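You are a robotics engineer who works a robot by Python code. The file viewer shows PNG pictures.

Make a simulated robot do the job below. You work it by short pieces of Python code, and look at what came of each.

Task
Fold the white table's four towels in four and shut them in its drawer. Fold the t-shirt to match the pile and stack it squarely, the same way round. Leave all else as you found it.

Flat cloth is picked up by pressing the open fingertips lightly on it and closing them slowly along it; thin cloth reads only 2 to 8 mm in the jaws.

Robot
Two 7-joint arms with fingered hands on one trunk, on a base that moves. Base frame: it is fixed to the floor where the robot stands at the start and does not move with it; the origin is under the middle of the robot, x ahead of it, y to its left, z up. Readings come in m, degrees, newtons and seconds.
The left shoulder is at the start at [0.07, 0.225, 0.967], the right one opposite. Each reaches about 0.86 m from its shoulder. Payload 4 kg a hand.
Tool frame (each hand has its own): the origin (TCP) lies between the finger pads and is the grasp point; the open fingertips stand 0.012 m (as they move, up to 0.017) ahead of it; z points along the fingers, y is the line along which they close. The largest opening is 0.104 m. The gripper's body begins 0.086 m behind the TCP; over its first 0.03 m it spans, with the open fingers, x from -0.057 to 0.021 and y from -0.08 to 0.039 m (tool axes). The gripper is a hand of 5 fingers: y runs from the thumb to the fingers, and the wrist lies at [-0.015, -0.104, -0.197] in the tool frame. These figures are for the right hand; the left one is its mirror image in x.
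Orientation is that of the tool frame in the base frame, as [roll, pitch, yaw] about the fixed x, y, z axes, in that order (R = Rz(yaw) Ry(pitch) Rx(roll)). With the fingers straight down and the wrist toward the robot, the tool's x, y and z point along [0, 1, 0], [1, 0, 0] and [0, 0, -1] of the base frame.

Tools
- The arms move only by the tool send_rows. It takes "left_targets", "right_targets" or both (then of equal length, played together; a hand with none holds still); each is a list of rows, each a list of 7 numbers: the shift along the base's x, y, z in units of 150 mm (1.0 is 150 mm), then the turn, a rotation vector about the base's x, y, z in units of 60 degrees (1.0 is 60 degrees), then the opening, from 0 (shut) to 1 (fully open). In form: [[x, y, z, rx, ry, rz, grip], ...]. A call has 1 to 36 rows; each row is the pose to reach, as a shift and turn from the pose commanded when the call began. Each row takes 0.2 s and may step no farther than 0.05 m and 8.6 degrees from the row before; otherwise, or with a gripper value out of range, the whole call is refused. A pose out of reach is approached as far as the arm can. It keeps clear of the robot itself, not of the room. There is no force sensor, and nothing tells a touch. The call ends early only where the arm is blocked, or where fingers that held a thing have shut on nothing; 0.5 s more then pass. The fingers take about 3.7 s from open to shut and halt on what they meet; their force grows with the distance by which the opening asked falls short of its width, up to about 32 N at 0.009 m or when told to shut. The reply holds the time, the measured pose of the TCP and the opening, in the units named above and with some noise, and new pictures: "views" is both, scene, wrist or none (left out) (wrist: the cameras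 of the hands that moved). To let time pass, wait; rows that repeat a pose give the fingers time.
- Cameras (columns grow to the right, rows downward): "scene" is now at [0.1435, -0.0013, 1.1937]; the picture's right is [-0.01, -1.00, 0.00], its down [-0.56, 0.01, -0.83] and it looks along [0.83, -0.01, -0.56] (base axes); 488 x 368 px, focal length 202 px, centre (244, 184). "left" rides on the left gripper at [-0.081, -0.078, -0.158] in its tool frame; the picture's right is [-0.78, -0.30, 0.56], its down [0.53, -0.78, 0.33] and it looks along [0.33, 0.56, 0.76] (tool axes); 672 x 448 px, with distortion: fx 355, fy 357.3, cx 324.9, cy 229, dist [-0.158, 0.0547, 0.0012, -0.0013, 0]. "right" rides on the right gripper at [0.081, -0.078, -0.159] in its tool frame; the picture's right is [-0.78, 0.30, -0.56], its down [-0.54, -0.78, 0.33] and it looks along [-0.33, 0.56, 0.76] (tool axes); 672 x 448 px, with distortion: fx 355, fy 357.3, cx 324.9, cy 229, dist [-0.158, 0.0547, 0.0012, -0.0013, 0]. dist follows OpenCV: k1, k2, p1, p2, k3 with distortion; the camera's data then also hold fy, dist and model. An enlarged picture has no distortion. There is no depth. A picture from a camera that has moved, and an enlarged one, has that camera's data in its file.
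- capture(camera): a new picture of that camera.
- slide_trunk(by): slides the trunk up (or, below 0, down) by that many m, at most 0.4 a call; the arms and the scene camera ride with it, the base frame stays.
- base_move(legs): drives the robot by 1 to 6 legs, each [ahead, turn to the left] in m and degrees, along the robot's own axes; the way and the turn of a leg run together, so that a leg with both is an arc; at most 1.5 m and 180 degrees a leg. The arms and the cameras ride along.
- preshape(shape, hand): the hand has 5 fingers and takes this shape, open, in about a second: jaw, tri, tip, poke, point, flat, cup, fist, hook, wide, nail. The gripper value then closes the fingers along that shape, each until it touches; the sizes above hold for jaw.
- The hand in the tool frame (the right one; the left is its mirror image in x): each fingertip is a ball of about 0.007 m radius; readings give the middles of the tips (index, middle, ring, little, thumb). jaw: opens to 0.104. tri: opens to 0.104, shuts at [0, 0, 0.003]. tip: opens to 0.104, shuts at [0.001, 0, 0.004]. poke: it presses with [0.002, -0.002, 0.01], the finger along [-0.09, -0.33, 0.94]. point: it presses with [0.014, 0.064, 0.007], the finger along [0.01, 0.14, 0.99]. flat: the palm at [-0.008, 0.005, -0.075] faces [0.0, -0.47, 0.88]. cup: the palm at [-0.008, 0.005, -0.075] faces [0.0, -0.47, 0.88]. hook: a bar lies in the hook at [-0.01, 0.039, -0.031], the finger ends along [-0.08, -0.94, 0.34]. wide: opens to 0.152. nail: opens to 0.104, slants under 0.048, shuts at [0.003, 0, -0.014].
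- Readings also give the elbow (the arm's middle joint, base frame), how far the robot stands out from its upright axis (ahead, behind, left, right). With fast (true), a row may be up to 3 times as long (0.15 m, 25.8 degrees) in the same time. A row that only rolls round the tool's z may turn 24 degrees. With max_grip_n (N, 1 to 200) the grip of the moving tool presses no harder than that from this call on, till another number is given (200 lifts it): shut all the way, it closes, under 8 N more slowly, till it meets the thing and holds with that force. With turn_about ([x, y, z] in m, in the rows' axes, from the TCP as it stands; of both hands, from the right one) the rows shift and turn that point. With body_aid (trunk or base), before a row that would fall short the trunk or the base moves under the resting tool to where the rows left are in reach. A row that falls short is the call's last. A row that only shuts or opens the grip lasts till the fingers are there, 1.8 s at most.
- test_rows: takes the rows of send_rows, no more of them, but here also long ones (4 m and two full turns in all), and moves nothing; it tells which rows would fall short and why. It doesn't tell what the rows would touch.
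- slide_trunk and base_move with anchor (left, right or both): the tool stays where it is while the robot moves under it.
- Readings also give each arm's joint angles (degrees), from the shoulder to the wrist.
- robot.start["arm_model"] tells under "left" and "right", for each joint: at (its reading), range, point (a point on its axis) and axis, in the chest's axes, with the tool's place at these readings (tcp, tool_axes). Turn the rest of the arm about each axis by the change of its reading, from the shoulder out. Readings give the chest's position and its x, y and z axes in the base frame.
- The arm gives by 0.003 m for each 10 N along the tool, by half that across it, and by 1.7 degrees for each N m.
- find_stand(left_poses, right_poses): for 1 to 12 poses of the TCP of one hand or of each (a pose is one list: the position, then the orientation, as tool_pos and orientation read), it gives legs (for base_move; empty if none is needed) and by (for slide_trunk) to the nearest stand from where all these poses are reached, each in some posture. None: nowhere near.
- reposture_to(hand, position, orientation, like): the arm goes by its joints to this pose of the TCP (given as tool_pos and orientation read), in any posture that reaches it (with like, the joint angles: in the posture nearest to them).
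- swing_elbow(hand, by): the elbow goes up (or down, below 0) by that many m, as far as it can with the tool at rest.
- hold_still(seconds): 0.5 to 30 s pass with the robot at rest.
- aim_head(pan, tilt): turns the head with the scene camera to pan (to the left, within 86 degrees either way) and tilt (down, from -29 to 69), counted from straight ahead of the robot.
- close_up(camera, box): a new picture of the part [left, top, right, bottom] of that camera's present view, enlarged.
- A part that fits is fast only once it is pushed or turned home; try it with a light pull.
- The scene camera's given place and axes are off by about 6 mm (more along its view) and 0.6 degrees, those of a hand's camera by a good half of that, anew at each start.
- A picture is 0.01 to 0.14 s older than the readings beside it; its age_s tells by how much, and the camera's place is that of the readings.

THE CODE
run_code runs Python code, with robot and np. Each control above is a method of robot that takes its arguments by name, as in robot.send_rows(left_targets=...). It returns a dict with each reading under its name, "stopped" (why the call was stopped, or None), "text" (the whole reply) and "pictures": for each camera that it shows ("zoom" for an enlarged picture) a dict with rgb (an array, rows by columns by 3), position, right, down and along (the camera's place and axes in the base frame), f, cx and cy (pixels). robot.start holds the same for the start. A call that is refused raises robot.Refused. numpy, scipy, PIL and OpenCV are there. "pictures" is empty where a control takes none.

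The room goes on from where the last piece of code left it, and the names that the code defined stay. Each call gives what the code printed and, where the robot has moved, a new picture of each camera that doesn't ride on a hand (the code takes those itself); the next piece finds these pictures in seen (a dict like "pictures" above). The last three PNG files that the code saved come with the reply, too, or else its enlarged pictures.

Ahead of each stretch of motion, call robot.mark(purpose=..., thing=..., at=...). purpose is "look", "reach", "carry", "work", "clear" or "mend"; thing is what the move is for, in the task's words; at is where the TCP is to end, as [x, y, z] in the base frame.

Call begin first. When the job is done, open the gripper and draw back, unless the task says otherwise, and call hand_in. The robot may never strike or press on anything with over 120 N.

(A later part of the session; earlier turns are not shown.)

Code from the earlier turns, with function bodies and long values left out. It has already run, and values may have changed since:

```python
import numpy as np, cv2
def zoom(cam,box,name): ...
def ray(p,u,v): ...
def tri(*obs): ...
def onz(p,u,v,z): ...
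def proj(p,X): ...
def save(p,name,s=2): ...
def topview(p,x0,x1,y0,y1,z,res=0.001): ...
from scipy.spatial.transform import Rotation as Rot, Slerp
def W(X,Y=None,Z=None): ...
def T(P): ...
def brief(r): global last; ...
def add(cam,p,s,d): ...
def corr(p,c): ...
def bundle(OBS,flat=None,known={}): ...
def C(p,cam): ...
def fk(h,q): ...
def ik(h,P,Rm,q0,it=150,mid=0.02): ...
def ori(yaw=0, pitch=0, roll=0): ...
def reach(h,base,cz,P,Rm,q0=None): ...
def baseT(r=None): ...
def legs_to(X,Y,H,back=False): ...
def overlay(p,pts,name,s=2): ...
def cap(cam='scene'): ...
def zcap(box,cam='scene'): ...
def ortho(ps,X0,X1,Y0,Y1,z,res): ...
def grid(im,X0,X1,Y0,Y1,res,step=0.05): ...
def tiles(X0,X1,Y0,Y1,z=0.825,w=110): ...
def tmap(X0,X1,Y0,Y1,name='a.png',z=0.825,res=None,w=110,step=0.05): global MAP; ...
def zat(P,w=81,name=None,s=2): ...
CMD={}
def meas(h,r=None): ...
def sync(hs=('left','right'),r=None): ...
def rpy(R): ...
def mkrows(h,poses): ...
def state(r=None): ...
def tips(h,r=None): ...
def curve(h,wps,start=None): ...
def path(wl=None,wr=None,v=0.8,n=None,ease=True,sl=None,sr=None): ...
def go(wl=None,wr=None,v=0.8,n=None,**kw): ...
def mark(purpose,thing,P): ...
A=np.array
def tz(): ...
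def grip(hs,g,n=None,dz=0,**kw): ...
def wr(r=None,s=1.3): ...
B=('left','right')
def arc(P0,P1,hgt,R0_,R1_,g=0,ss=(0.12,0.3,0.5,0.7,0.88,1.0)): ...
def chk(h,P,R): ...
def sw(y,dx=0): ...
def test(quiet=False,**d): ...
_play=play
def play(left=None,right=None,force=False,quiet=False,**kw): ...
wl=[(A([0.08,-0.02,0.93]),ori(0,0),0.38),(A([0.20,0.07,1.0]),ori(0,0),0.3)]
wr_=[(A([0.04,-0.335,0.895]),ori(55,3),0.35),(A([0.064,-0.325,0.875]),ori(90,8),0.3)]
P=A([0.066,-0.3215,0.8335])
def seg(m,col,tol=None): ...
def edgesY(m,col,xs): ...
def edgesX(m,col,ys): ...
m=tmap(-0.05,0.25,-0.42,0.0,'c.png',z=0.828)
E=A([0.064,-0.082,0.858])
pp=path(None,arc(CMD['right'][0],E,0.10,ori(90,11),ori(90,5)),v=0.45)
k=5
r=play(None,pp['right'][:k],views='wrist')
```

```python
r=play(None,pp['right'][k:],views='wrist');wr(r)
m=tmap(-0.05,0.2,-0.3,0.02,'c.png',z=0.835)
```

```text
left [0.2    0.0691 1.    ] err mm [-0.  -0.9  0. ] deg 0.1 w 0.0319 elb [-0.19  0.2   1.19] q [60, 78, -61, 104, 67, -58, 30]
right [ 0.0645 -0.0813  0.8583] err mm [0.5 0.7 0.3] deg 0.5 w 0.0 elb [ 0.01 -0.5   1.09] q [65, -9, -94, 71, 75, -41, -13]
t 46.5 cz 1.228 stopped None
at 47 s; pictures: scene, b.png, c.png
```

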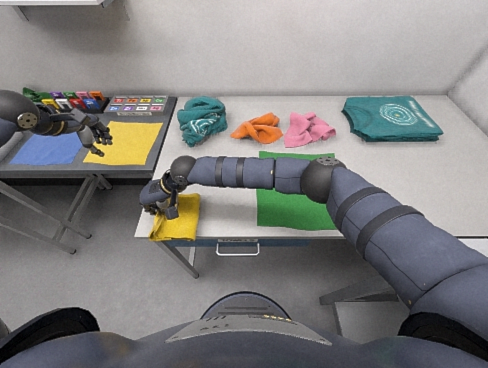

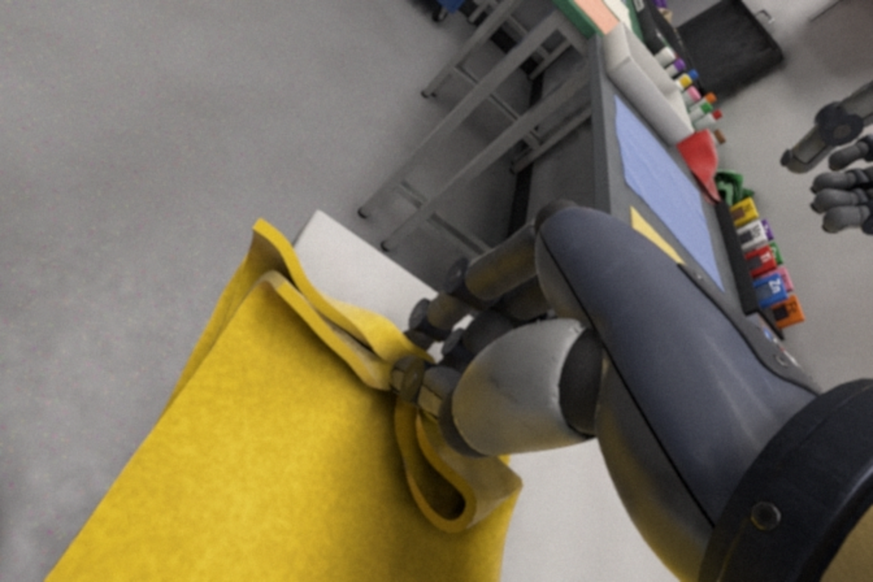

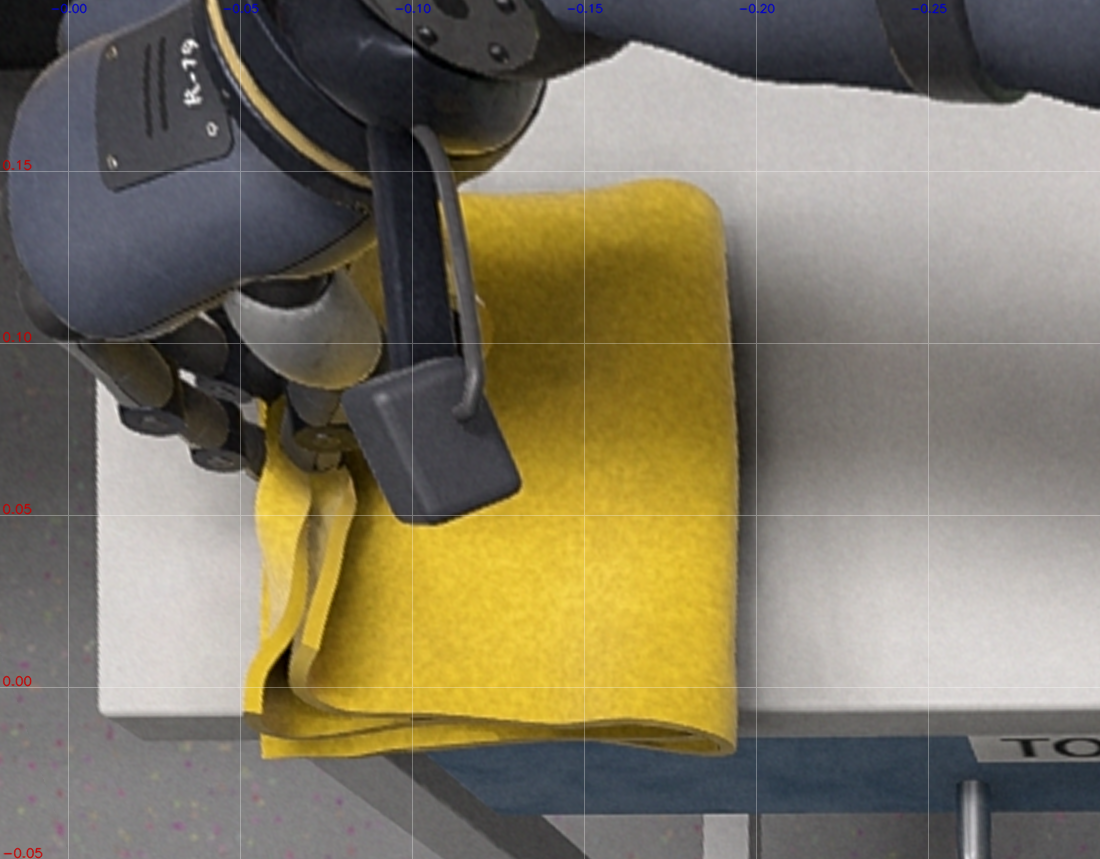

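```python
mark('clear','yellow towel',(0.07,-0.08,0.91))
r=go(None,[(E+[0,0.0,0.0],ori(90,5),0.15),(E+[0,0.004,0.004],ori(90,0),0.35)],n=5,quiet=True)
r=go(None,[(E+[0,0.008,0.03],ori(90,0),0.35),(E+[0.0,-0.02,0.075],ori(80,0),0.35),(A([0.14,-0.25,0.97]),ori(45,0),0.32)],v=0.9,views='wrist');wr(r)
m=tmap(-0.05,0.2,-0.3,0.02,'c.png',z=0.835)
```

```text
left [0.1998 0.0696 0.9997] err mm [-0.2 -0.4 -0.3] deg 0.1 w 0.0319 elb [-0.19  0.2   1.19] q [60, 78, -61, 104, 67, -58, 30]
right [ 0.1405 -0.2501  0.9703] err mm [ 0.5 -0.1  0.3] deg 0.2 w 0.0335 elb [ 0.04 -0.64  1.17] q [79, 16, -88, 103, 53, -64, 48]
t 49.9 cz 1.2272 stopped None
at 50 s; pictures: scene, b.png, c.png
```

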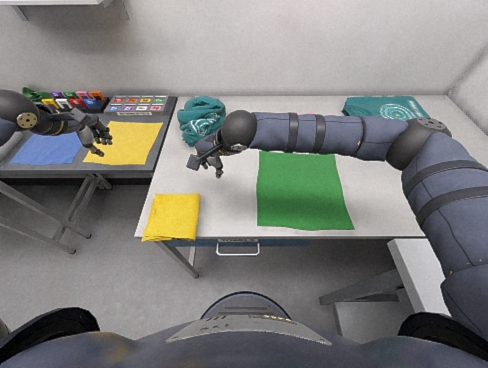

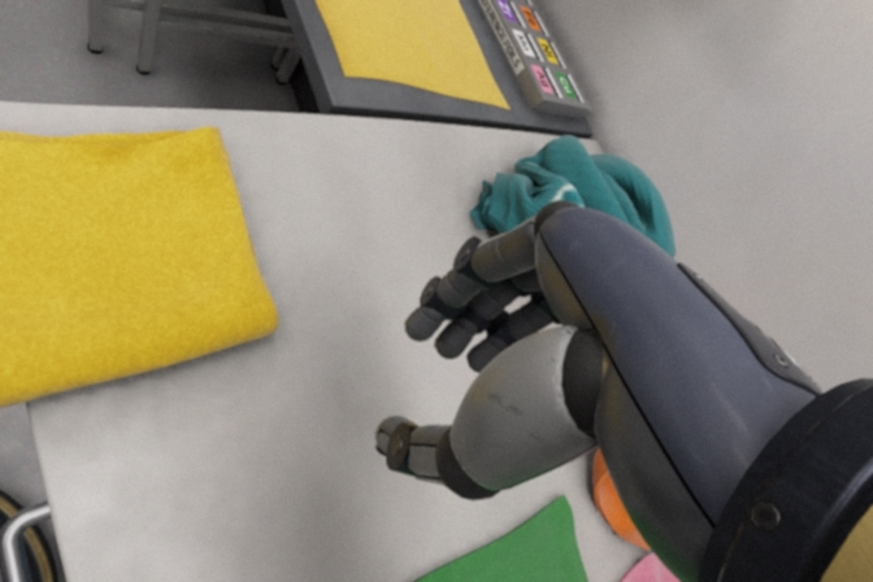

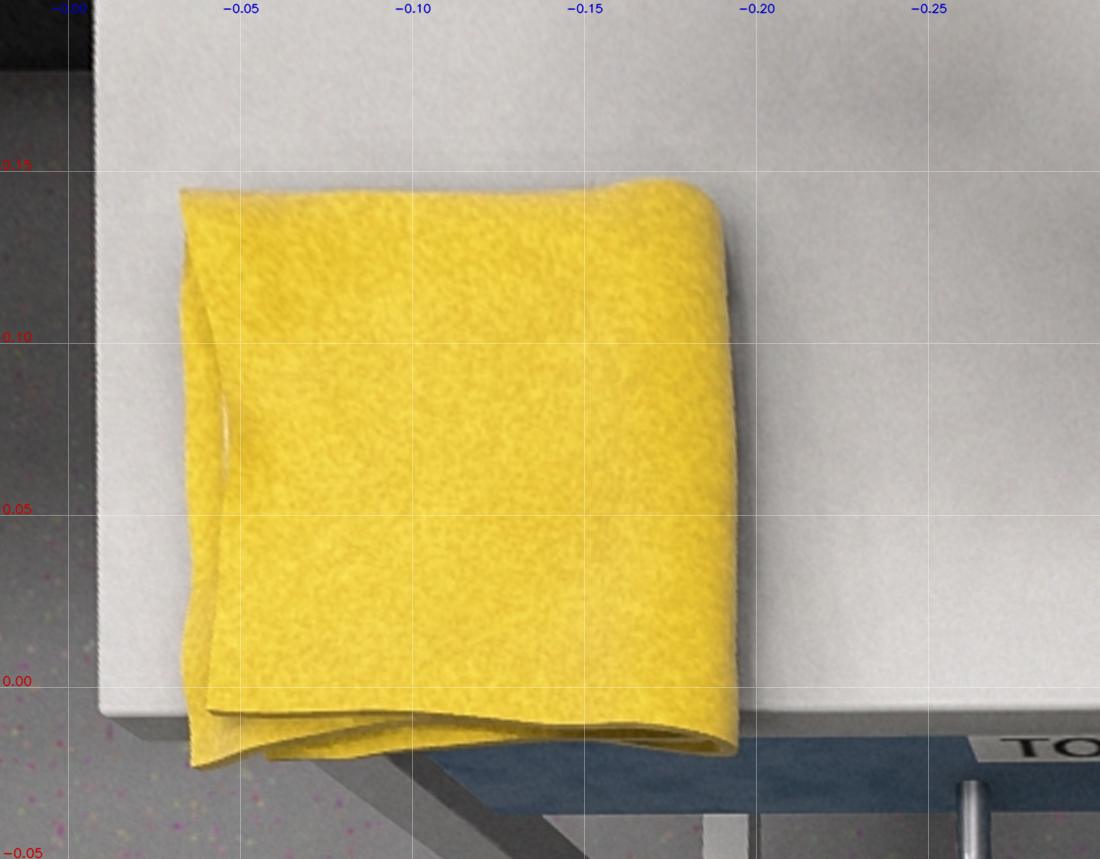

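```python
PL=A([0.3335,-0.425,0.8325]);PR=A([0.323,-0.672,0.8325]);Ro=ori(-2.5,-4)
mark('reach','green towel',PL)
r=go([(A([0.27,-0.2,0.97]),ori(-2,0),0.3),(PL+[-0.008,0.01,0.06],Ro,0.3),(PL+[0,0,0.012],Ro,0.3)],[(A([0.24,-0.5,0.96]),ori(15,0),0.3),(PR+[-0.008,0.01,0.06],Ro,0.3),(PR+[0,0,0.012],Ro,0.3)],v=0.9,views='wrist');wr(r)
print(tips('left')[[0,1,4]],tips('right')[[0,1,4]])
```

```text
left [ 0.333  -0.4254  0.8449] err mm [-0.5 -0.4  0.4] deg 0.3 w 0.0319 elb [ 0.03 -0.19  1.11] q [69, -8, -83, 39, 42, -58, 56]
right [ 0.3224 -0.672   0.8446] err mm [-0.6 -0.   0.1] deg 0.0 w 0.0306 elb [-0.05 -0.79  1.14] q [68, 44, -86, 68, 59, -46, 38]
t 53.4 cz 1.2277 stopped None
[[ 0.3552 -0.4325  0.8391]
 [ 0.3563 -0.4152  0.8399]
 [ 0.3089 -0.4246  0.8437]] [[ 0.3456 -0.6675  0.839 ]
 [ 0.345  -0.6832  0.8391]
 [ 0.2999 -0.671   0.8429]]
at 53 s; pictures: scene, a.png, b.png
```

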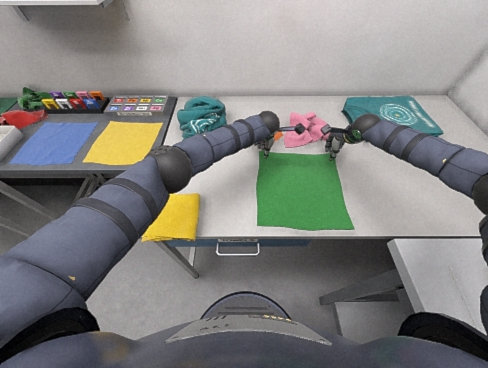

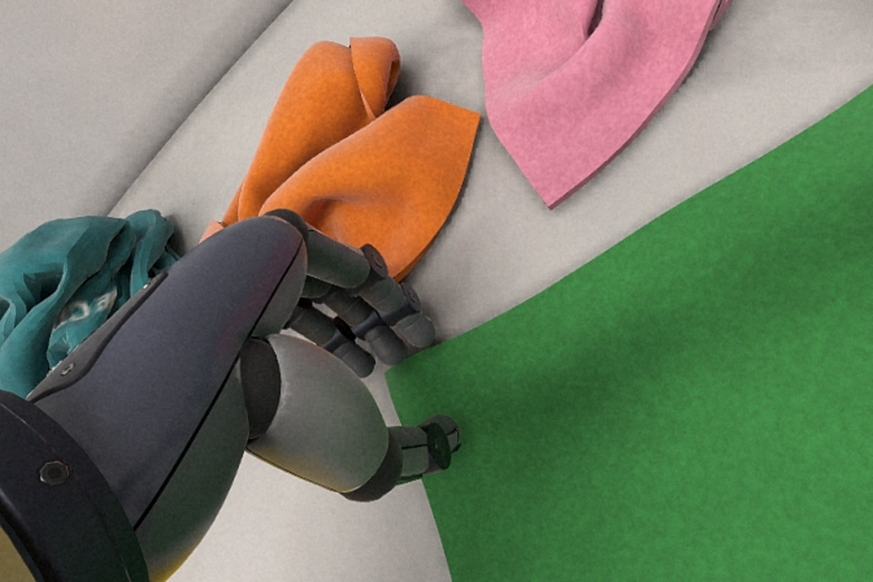

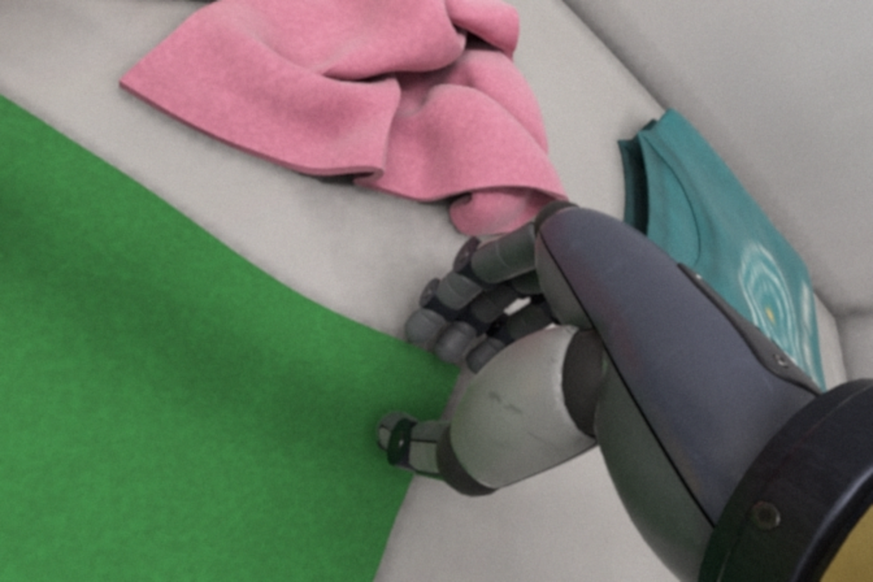

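```python
Ro=ori(-2.5,-1);PL[2]=PR[2]=0.8322;PL[0]-=0.002;PR[0]-=0.002
r=go([(PL,Ro,0.3)],[(PR,Ro,0.3)],n=2);print(tips('left')[[0,1,4]],tips('right')[[0,1,4]])
r=grip(B,0,n=6,views='wrist');wr(r)
m=tmap(-0.03,0.42,-0.76,-0.32,'c.png');edgesX(m,'g',[-0.41,-0.47,-0.53,-0.6,-0.66]);edgesY(m,'g',[0.06,0.2])
```

```text
left [ 0.3311 -0.4264  0.8339] err mm [-0.4 -1.4  1.7] deg 0.3 w 0.0319 elb [ 0.02 -0.19  1.1 ] q [67, -7, -85, 41, 38, -56, 60]
right [ 0.3209 -0.6719  0.8345] err mm [-0.1  0.1  2.3] deg 0.2 w 0.0306 elb [-0.05 -0.79  1.13] q [66, 45, -86, 70, 54, -42, 42]
t 54.3 cz 1.2278 stopped None
[[ 0.3536 -0.4335  0.8292]
 [ 0.3535 -0.4168  0.8295]
 [ 0.3072 -0.4255  0.8315]] [[ 0.3432 -0.6676  0.8309]
 [ 0.3426 -0.6834  0.8298]
 [ 0.2985 -0.6709  0.8315]]
left [ 0.3311 -0.4267  0.8336] err mm [-0.4 -1.7  1.4] deg 0.3 w 0.0055 elb [ 0.02 -0.19  1.1 ] q [67, -7, -85, 41, 38, -56, 60]
right [ 0.3205 -0.6726  0.834 ] err mm [-0.5 -0.6  1.8] deg 0.1 w 0.0072 elb [-0.05 -0.79  1.13] q [66, 45, -86, 70, 54, -43, 42]
t 56.2 cz 1.2277 stopped None
Y -0.41 X 0.0490 .. 0.3425
Y -0.47 X 0.0465 .. 0.3410
Y -0.53 X 0.0370 .. 0.3405
Y -0.6 X 0.0405 .. 0.3340
Y -0.66 X 0.0415 .. 0.3320
X 0.06 Y -0.3825 .. -0.6845
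X 0.2 Y -0.3845 .. -0.6850
at 56 s; pictures: scene, a.png, b.png, c.png
```

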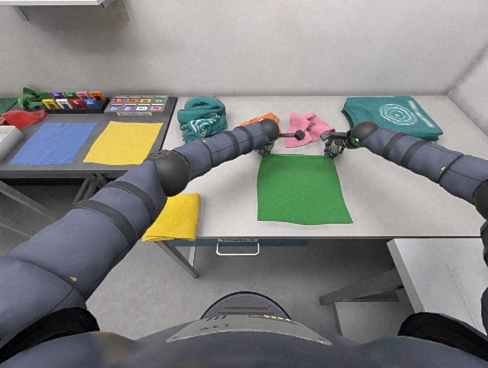

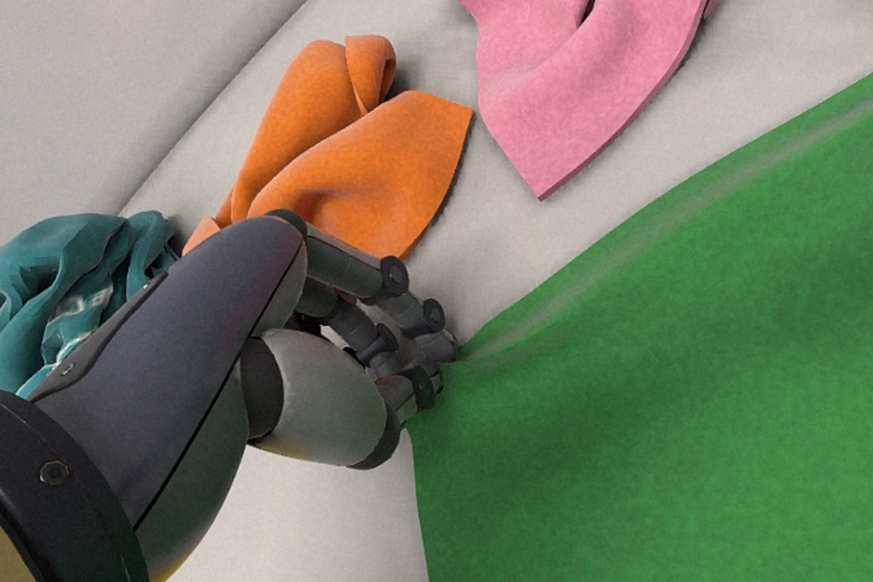

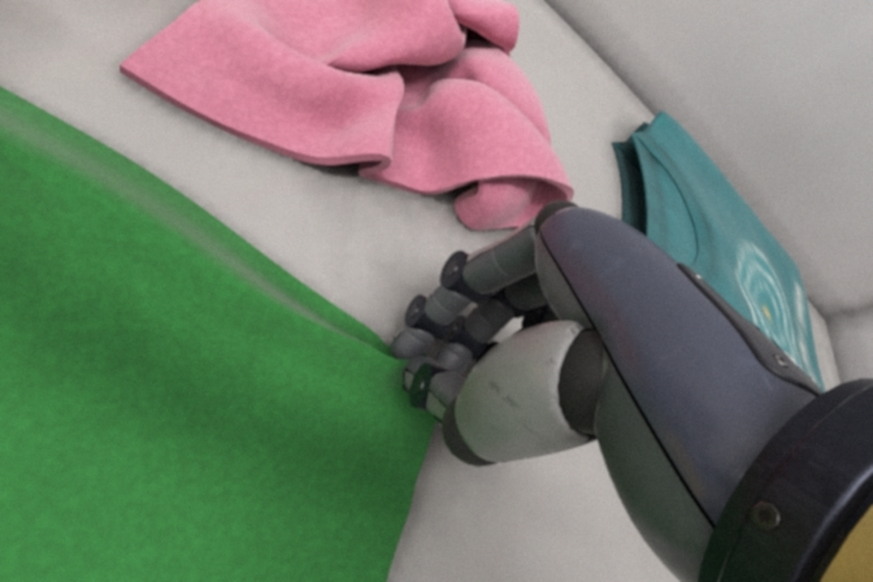

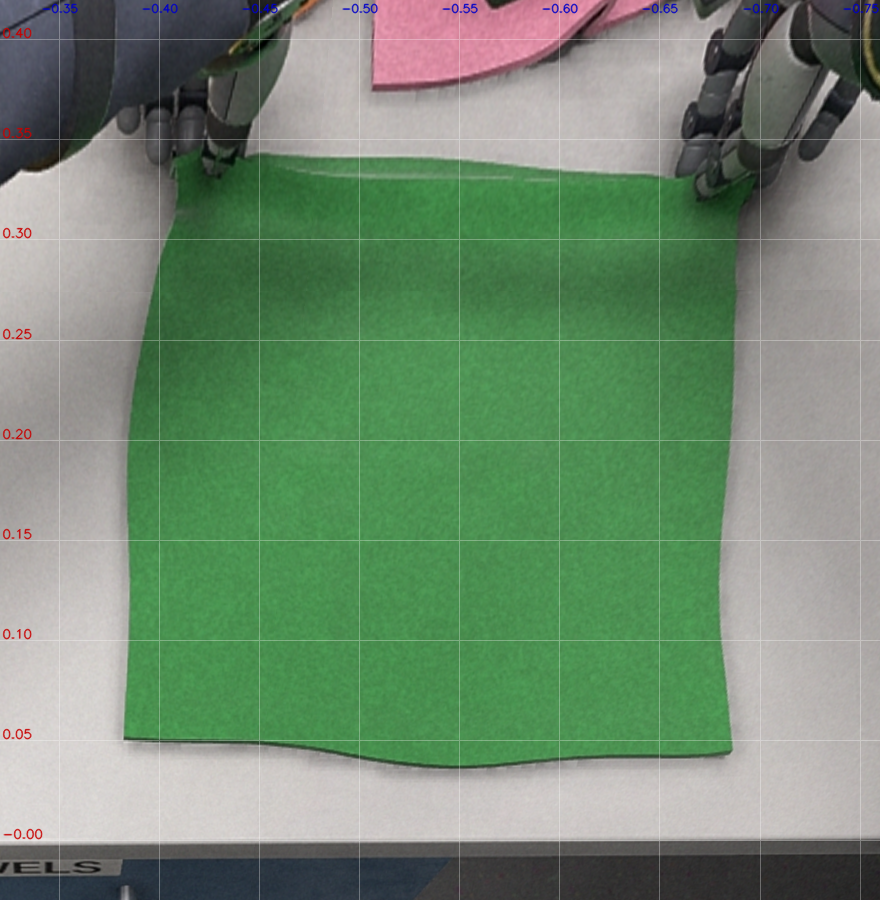

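```python
EL=A([0.092,-0.410,0.851]);ER=A([0.085,-0.657,0.851]);R1_=ori(-1.5,15)
mark('work','green towel',EL)
pp=path(arc(CMD['left'][0],EL,0.095,Ro,R1_),arc(CMD['right'][0],ER,0.095,Ro,R1_),v=0.45)
r=play(**pp,views='wrist');wr(r)
m=tmap(-0.03,0.3,-0.76,-0.32,'c.png',z=0.83);edgesX(m,'g',[-0.41,-0.47,-0.53,-0.6,-0.66])
```

```text
left [ 0.0915 -0.4106  0.8508] err mm [-0.5 -0.6 -0.2] deg 0.2 w 0.0005 elb [ 0.   -0.09  1.06] q [59, 9, -103, 109, 4, -97, 103]
right [ 0.0853 -0.6567  0.8509] err mm [ 0.3  0.3 -0.1] deg 0.3 w 0.0016 elb [-0.22 -0.89  1.16] q [44, 78, -89, 128, -8, -52, 96]
t 60.6 cz 1.2272 stopped None
Y -0.41 X 0.1860 .. 0.2044
Y -0.47 X 0.1036 .. 0.2000
Y -0.53 X 0.1068 .. 0.1948
Y -0.6 X 0.1052 .. 0.1960
Y -0.66 X 0.1172 .. 0.1920
at 61 s; pictures: scene, a.png, b.png, c.png
```

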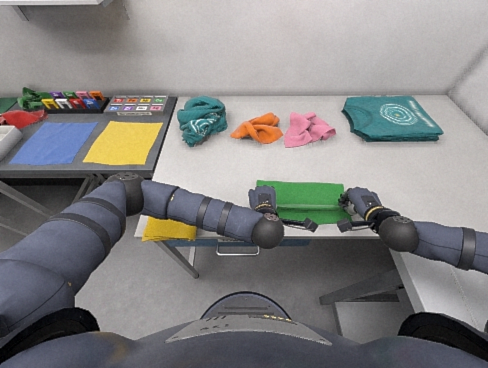

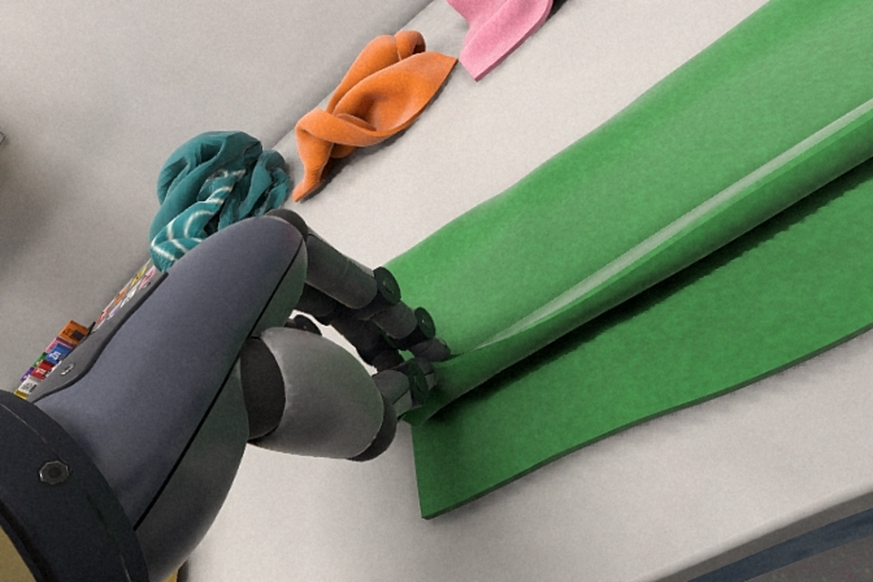

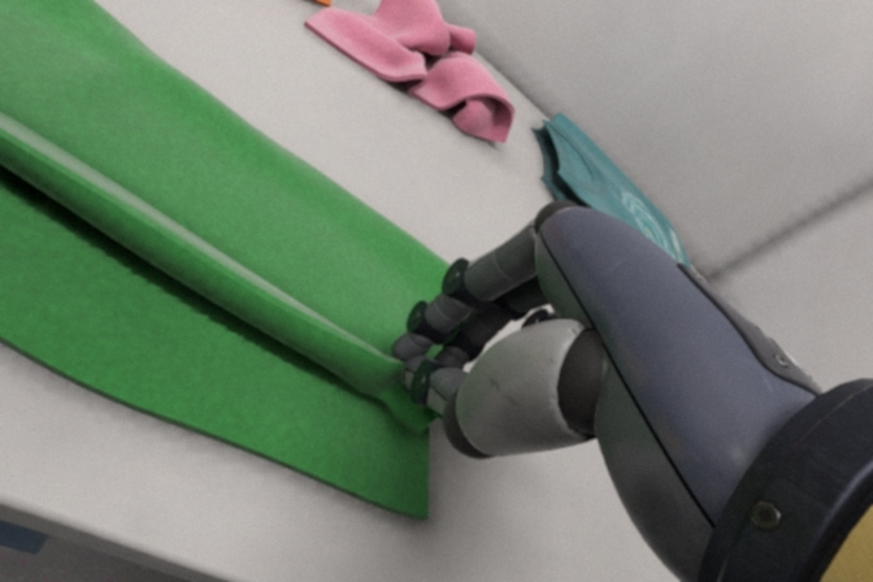

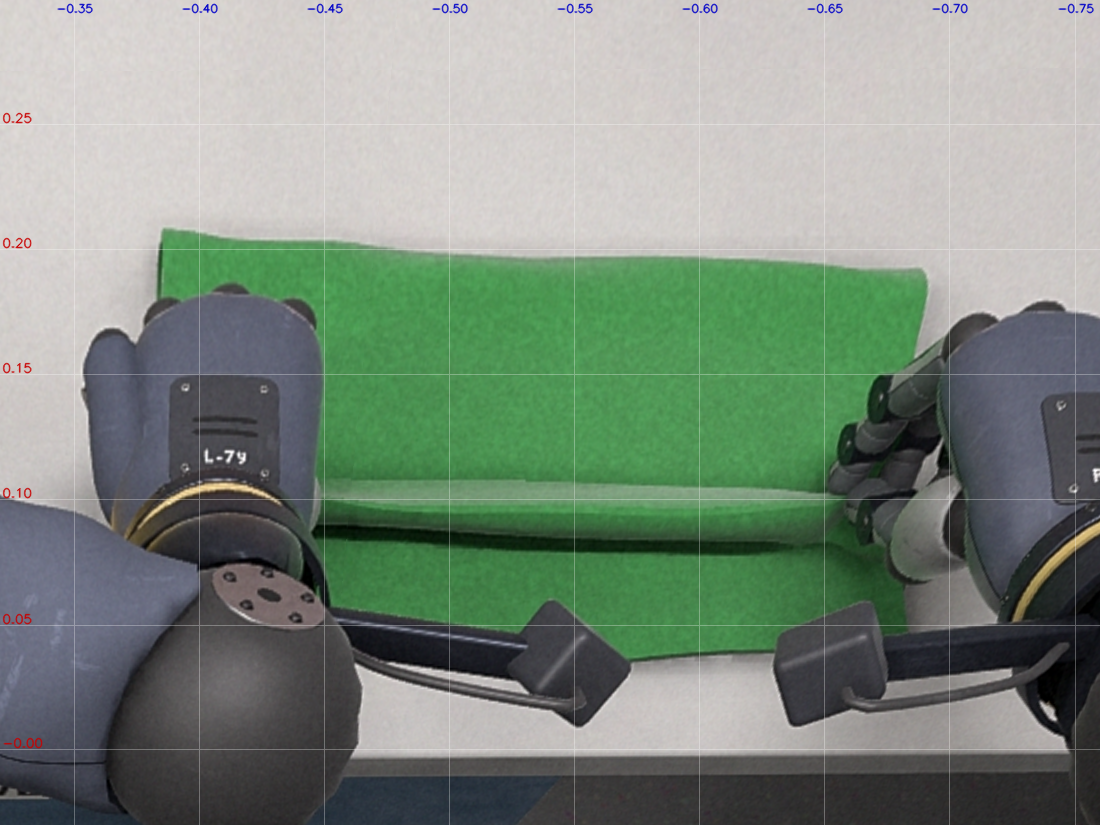

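```python
mark('clear','green towel',EL+[-0.01,0,0.05])
def rel(E,yaw=-1.5): return [(E+[0.0,0,0.006],ori(yaw,6),0.12),(E+[-0.008,0,0.010],ori(yaw,0),0.36)]
r=go(rel(EL),rel(ER+[0.002,0,0]),n=5,quiet=True)
r=go([(EL+[-0.014,0,0.045],ori(-3,0),0.36)],[(ER+[-0.012,0,0.045],ori(-1.5,0),0.36)],n=3,views='wrist');wr(r)
m=tmap(-0.03,0.3,-0.76,-0.32,'c.png',z=0.83)
```

```text
left [ 0.0779 -0.4101  0.8956] err mm [-0.1 -0.1 -0.4] deg 0.3 w 0.0361 elb [ 0.02 -0.08  1.08] q [63, 11, -91, 112, 26, -98, 94]
right [ 0.074  -0.6571  0.8961] err mm [ 1.  -0.1  0.1] deg 0.2 w 0.0372 elb [-0.22 -0.9   1.19] q [61, 81, -89, 132, 30, -56, 72]
t 63.7 cz 1.2272 stopped None
at 64 s; pictures: scene, a.png, b.png, c.png
```

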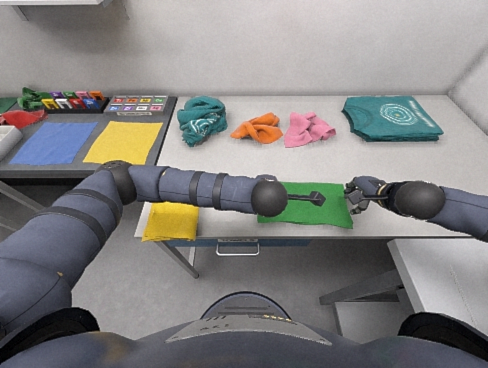

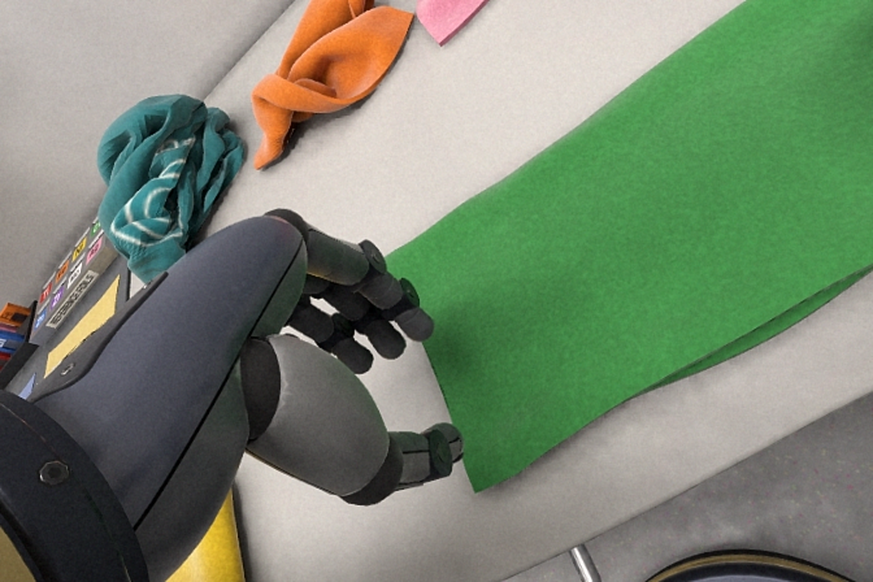

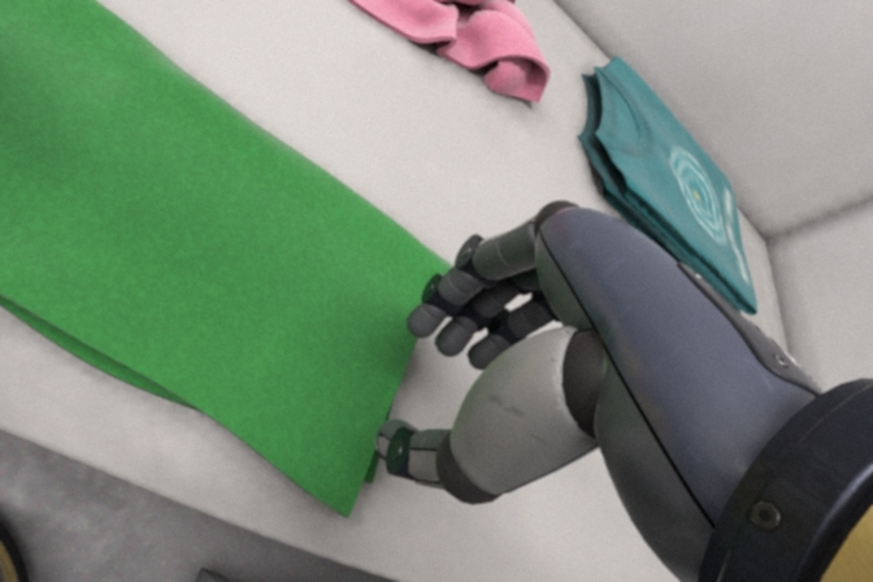

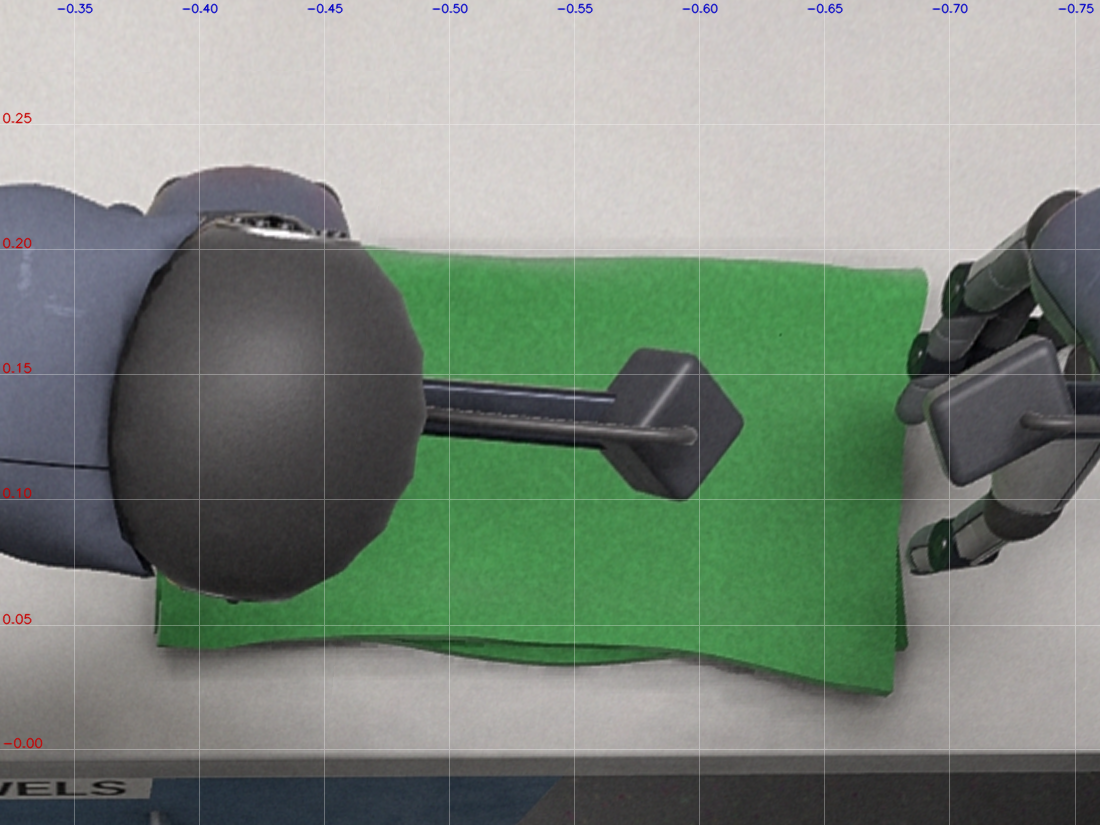

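```python
P=A([0.122,-0.3995,0.8345]);mark('reach','green towel',P);Rg=ori(-91,11)
r=go([(A([0.105,-0.40,0.895]),ori(-55,5),0.32),(P+[0,0,0.025],Rg,0.3),(P,Rg,0.3)],[(A([0.13,-0.73,0.96]),ori(0,0),0.33),(A([0.22,-0.83,1.0]),ori(0,0),0.3),(A([0.23,-0.84,1.0]),ori(0,0),0.3)],v=0.9,views='wrist');print(tips('left')[[0,1,4]])
save(r['pictures']['left'],'b.png',1.3)
r=grip(['left'],0,n=6,dz=0.0005,views='wrist');wr(r)
m=tmap(-0.03,0.3,-0.76,-0.32,'c.png',z=0.828);edgesY(m,'g',[0.06,0.1,0.14,0.18])
```

```text
left [ 0.1221 -0.3998  0.8363] err mm [ 0.1 -0.3  1.8] deg 0.2 w 0.0319 elb [ 0.01 -0.    1.12] q [71, 25, -102, 88, 109, -30, -49]
right [ 0.2305 -0.8397  1.001 ] err mm [0.5 0.3 1. ] deg 0.1 w 0.0317 elb [-0.18 -0.89  1.2 ] q [75, 76, -76, 86, 79, -52, 12]
t 66.9 cz 1.2266 stopped None
[[ 0.1161 -0.4229  0.8363]
 [ 0.1323 -0.4234  0.8368]
 [ 0.1227 -0.3776  0.8293]]
left [ 0.1218 -0.4006  0.8353] err mm [-0.2 -1.1  0.3] deg 0.2 w 0.0068 elb [ 0.01 -0.    1.12] q [71, 25, -102, 88, 109, -30, -49]
right [ 0.2305 -0.84    1.0002] err mm [0.5 0.  0.2] deg 0.1 w 0.0317 elb [-0.18 -0.89  1.2 ] q [75, 76, -76, 86, 79, -52, 12]
t 69.0 cz 1.2266 stopped None
X 0.06 Y -0.3828 .. -0.6724
X 0.1 Y -0.3876 .. -0.6700
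X 0.14 Y -0.4356 .. -0.6720
X 0.18 Y -0.4428 .. -0.6776
at 69 s; pictures: scene, b.png, a.png, c.png
```

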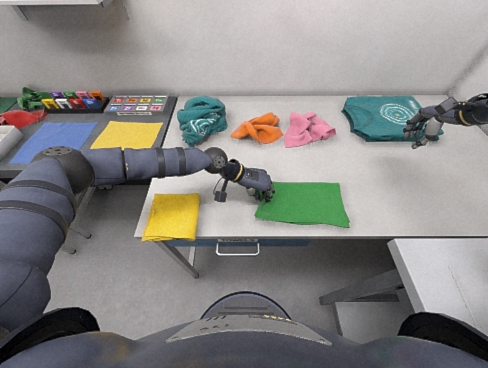

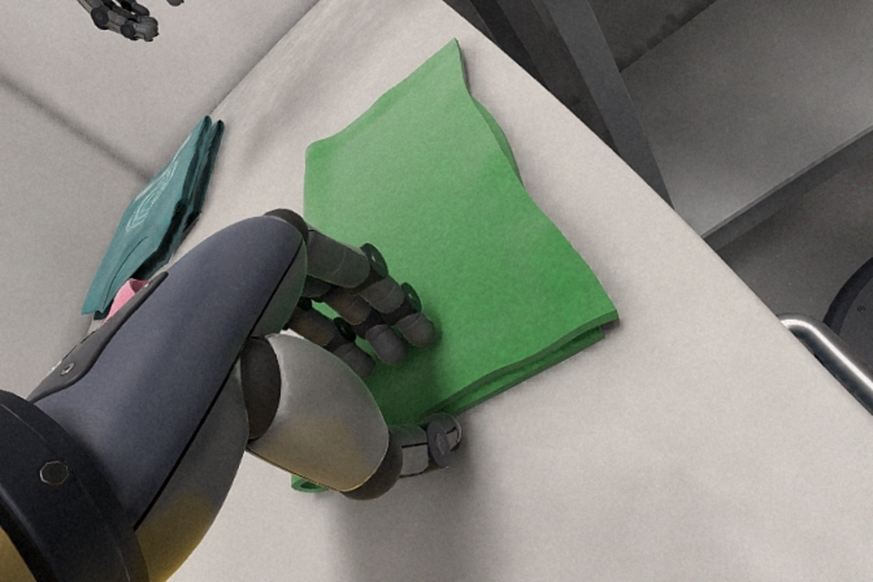

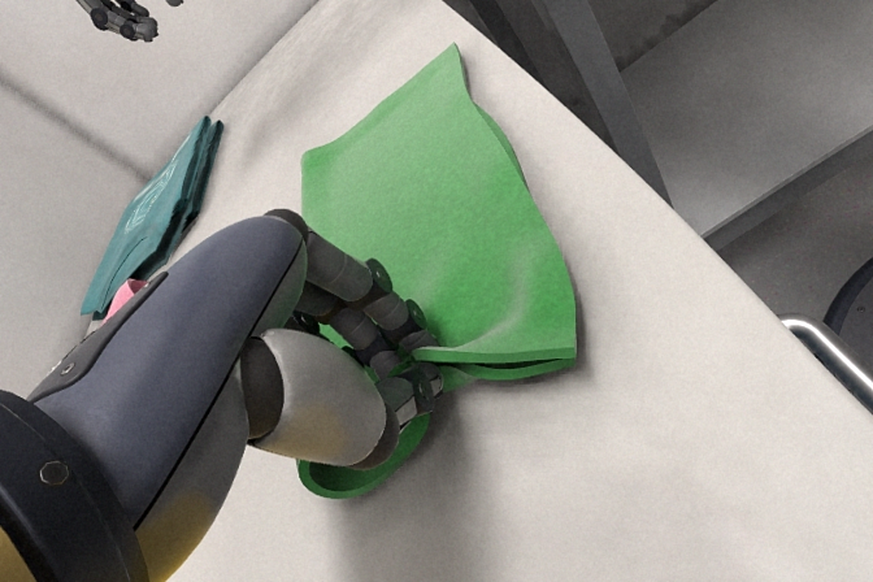

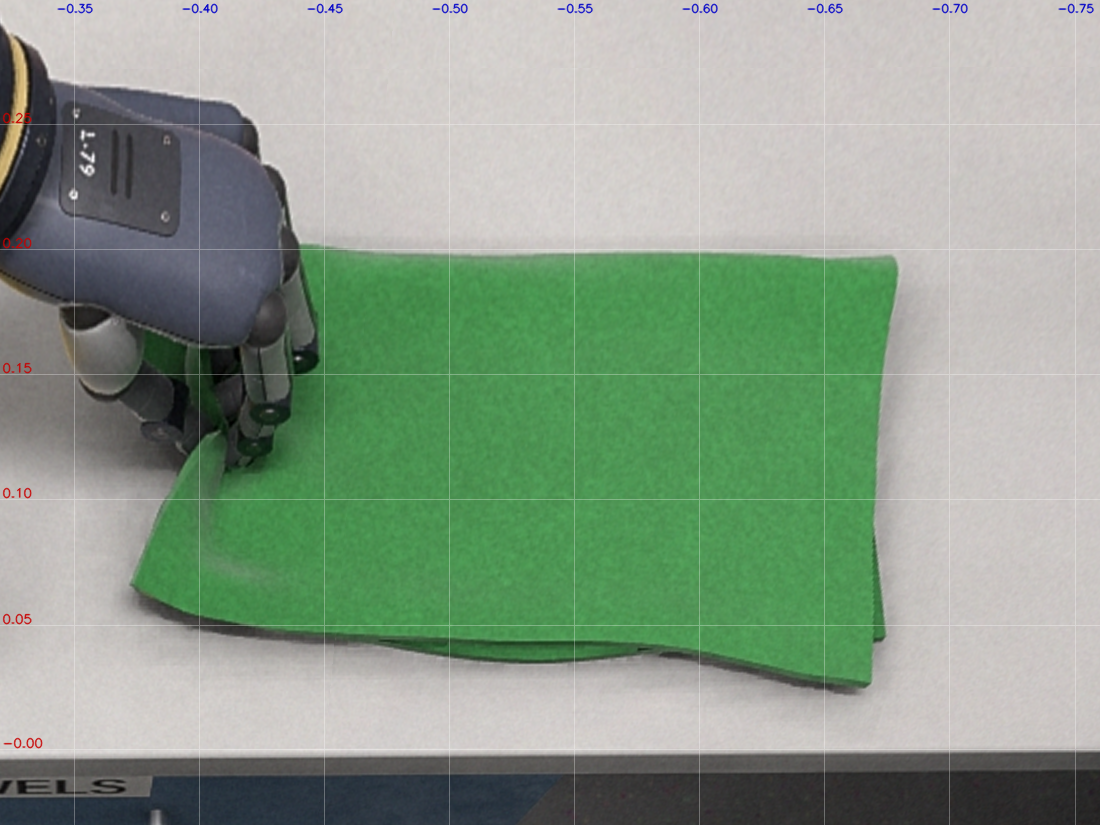

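```python
E=A([0.115,-0.633,0.858]);mark('work','green towel',E)
pp=path(arc(CMD['left'][0],E,0.10,Rg,ori(-91,5)),None,v=0.45);print(len(pp['left']))
k=5
r=play(pp['left'][:k],None,views='wrist');wr(r);zat(CMD['left'][0]-[0,0,0.03],90,'c.png');
```

```text
15
left [ 0.1199 -0.459   0.9215] err mm [-0.4 -0.7 -0. ] deg 0.1 w 0.0023 elb [ 0.04 -0.04  1.19] q [83, 18, -104, 91, 106, -31, -31]
right [ 0.2308 -0.8396  1.0003] err mm [0.8 0.4 0.3] deg 0.1 w 0.0317 elb [-0.18 -0.89  1.21] q [75, 76, -76, 86, 79, -52, 12]
t 71.0 cz 1.2272 stopped None
at 71 s; pictures: scene, a.png, c.png
```

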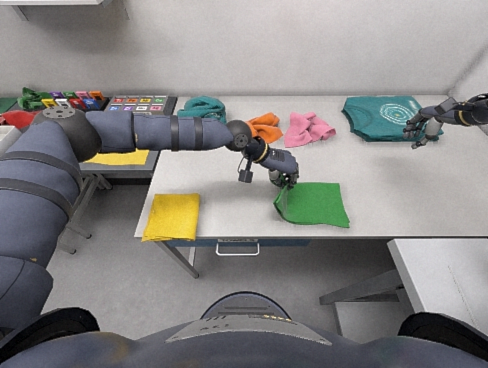

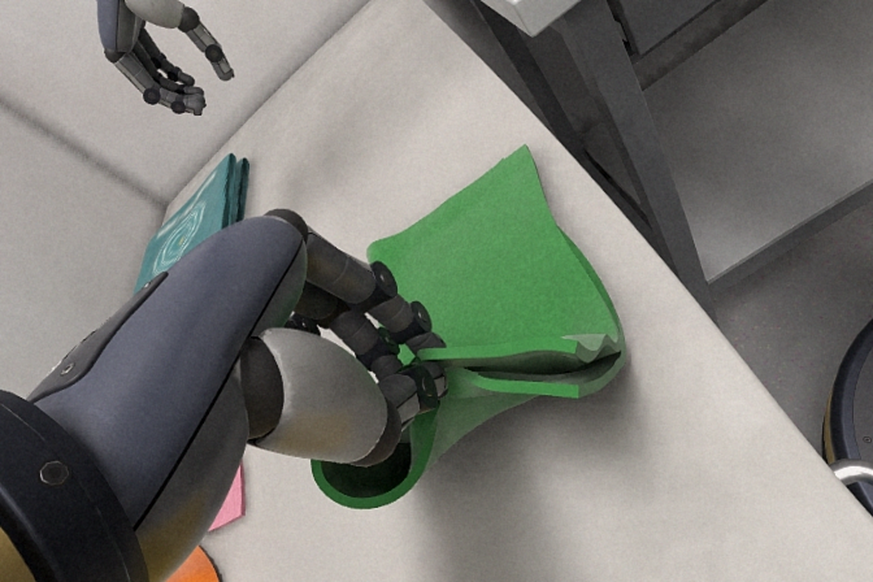

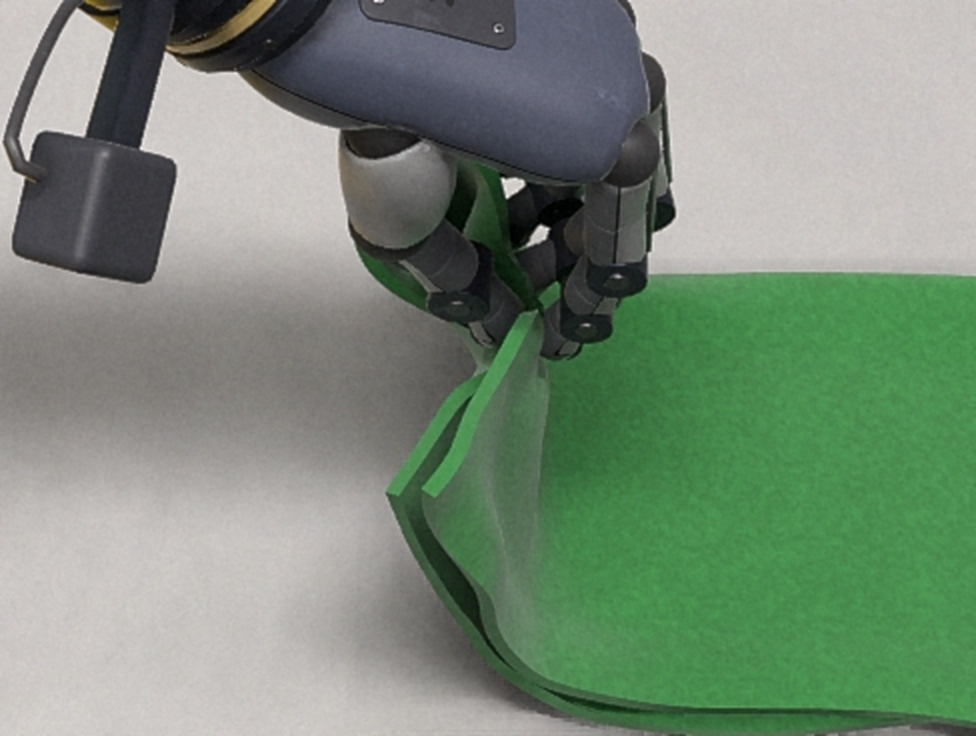

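```python
r=play(pp['left'][k:],None,views='wrist');wr(r)
m=tmap(-0.03,0.26,-0.74,-0.42,'c.png',z=0.832);edgesY(m,'g',[0.05,0.07,0.1,0.14])
```

```text
left [ 0.1144 -0.6341  0.8578] err mm [-0.6 -1.1 -0.2] deg 0.3 w 0.0018 elb [ 0.01 -0.23  1.11] q [68, -16, -93, 51, 93, -41, -32]
right [ 0.2308 -0.8399  1.0002] err mm [0.8 0.1 0.2] deg 0.1 w 0.0317 elb [-0.18 -0.89  1.21] q [75, 76, -76, 86, 79, -52, 12]
t 73.9 cz 1.2273 stopped None
X 0.05 Y -0.5238 .. -0.6713
X 0.07 Y -0.5241 .. -0.6845
X 0.1 Y -0.5241 .. -0.6704
X 0.14 Y -0.5250 .. -0.5937
at 74 s; pictures: scene, a.png, c.png
```

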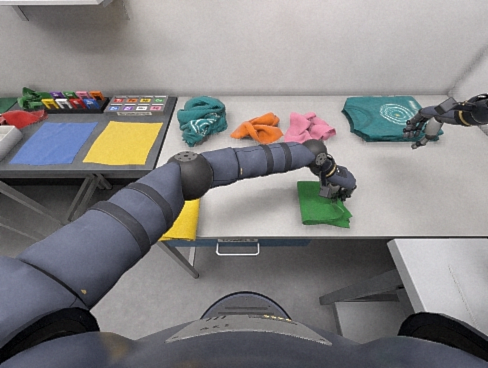

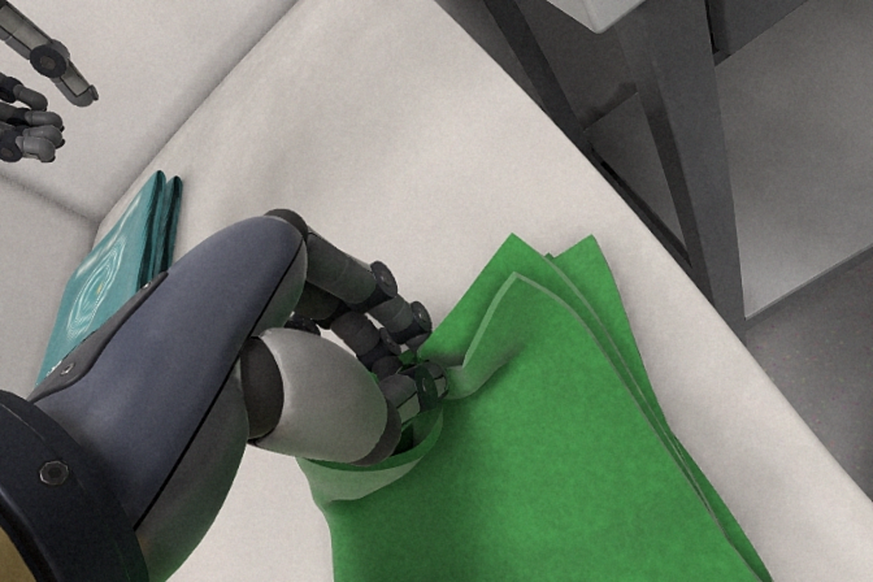

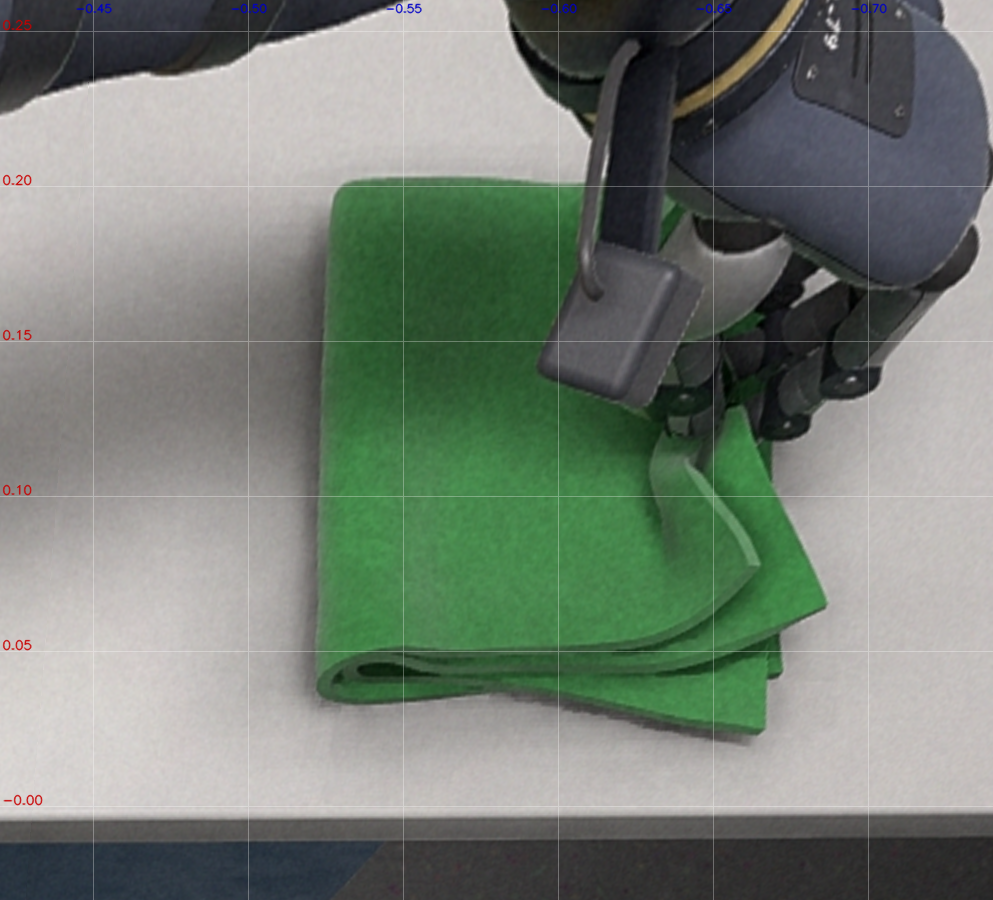

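```python
mark('clear','green towel',(0.2,-0.2,1.0))
r=go([(E+[0,0.0,0.0],ori(-91,5),0.15),(E+[0,-0.004,0.004],ori(-91,0),0.35)],None,n=5,quiet=True)
r=go([(E+[0,-0.008,0.03],ori(-90,0),0.35),(E+[0.0,0.02,0.075],ori(-80,0),0.35),(A([0.17,-0.40,0.98]),ori(-45,0),0.35),(A([0.25,-0.2,0.99]),ori(-15,5),0.35)],None,v=0.9,views='wrist');wr(r)
La=C(r['pictures']['left'],'left')
m=tmap(-0.03,0.7,-0.8,-0.0,'b.png',z=0.832)
Zo=zat((0.49,-0.40,0.84),66,'c.png')
```

```text
left [ 0.25   -0.2005  0.9904] err mm [ 0.  -0.5  0.4] deg 0.1 w 0.0352 elb [-0.04  0.1   1.19] q [81, 47, -87, 106, 50, -60, 55]
right [ 0.2308 -0.8399  1.0001] err mm [0.8 0.1 0.1] deg 0.1 w 0.0317 elb [-0.18 -0.89  1.21] q [75, 76, -76, 86, 79, -52, 12]
t 79.7 cz 1.228 stopped None
at 80 s; pictures: scene, a.png, b.png, c.png
```

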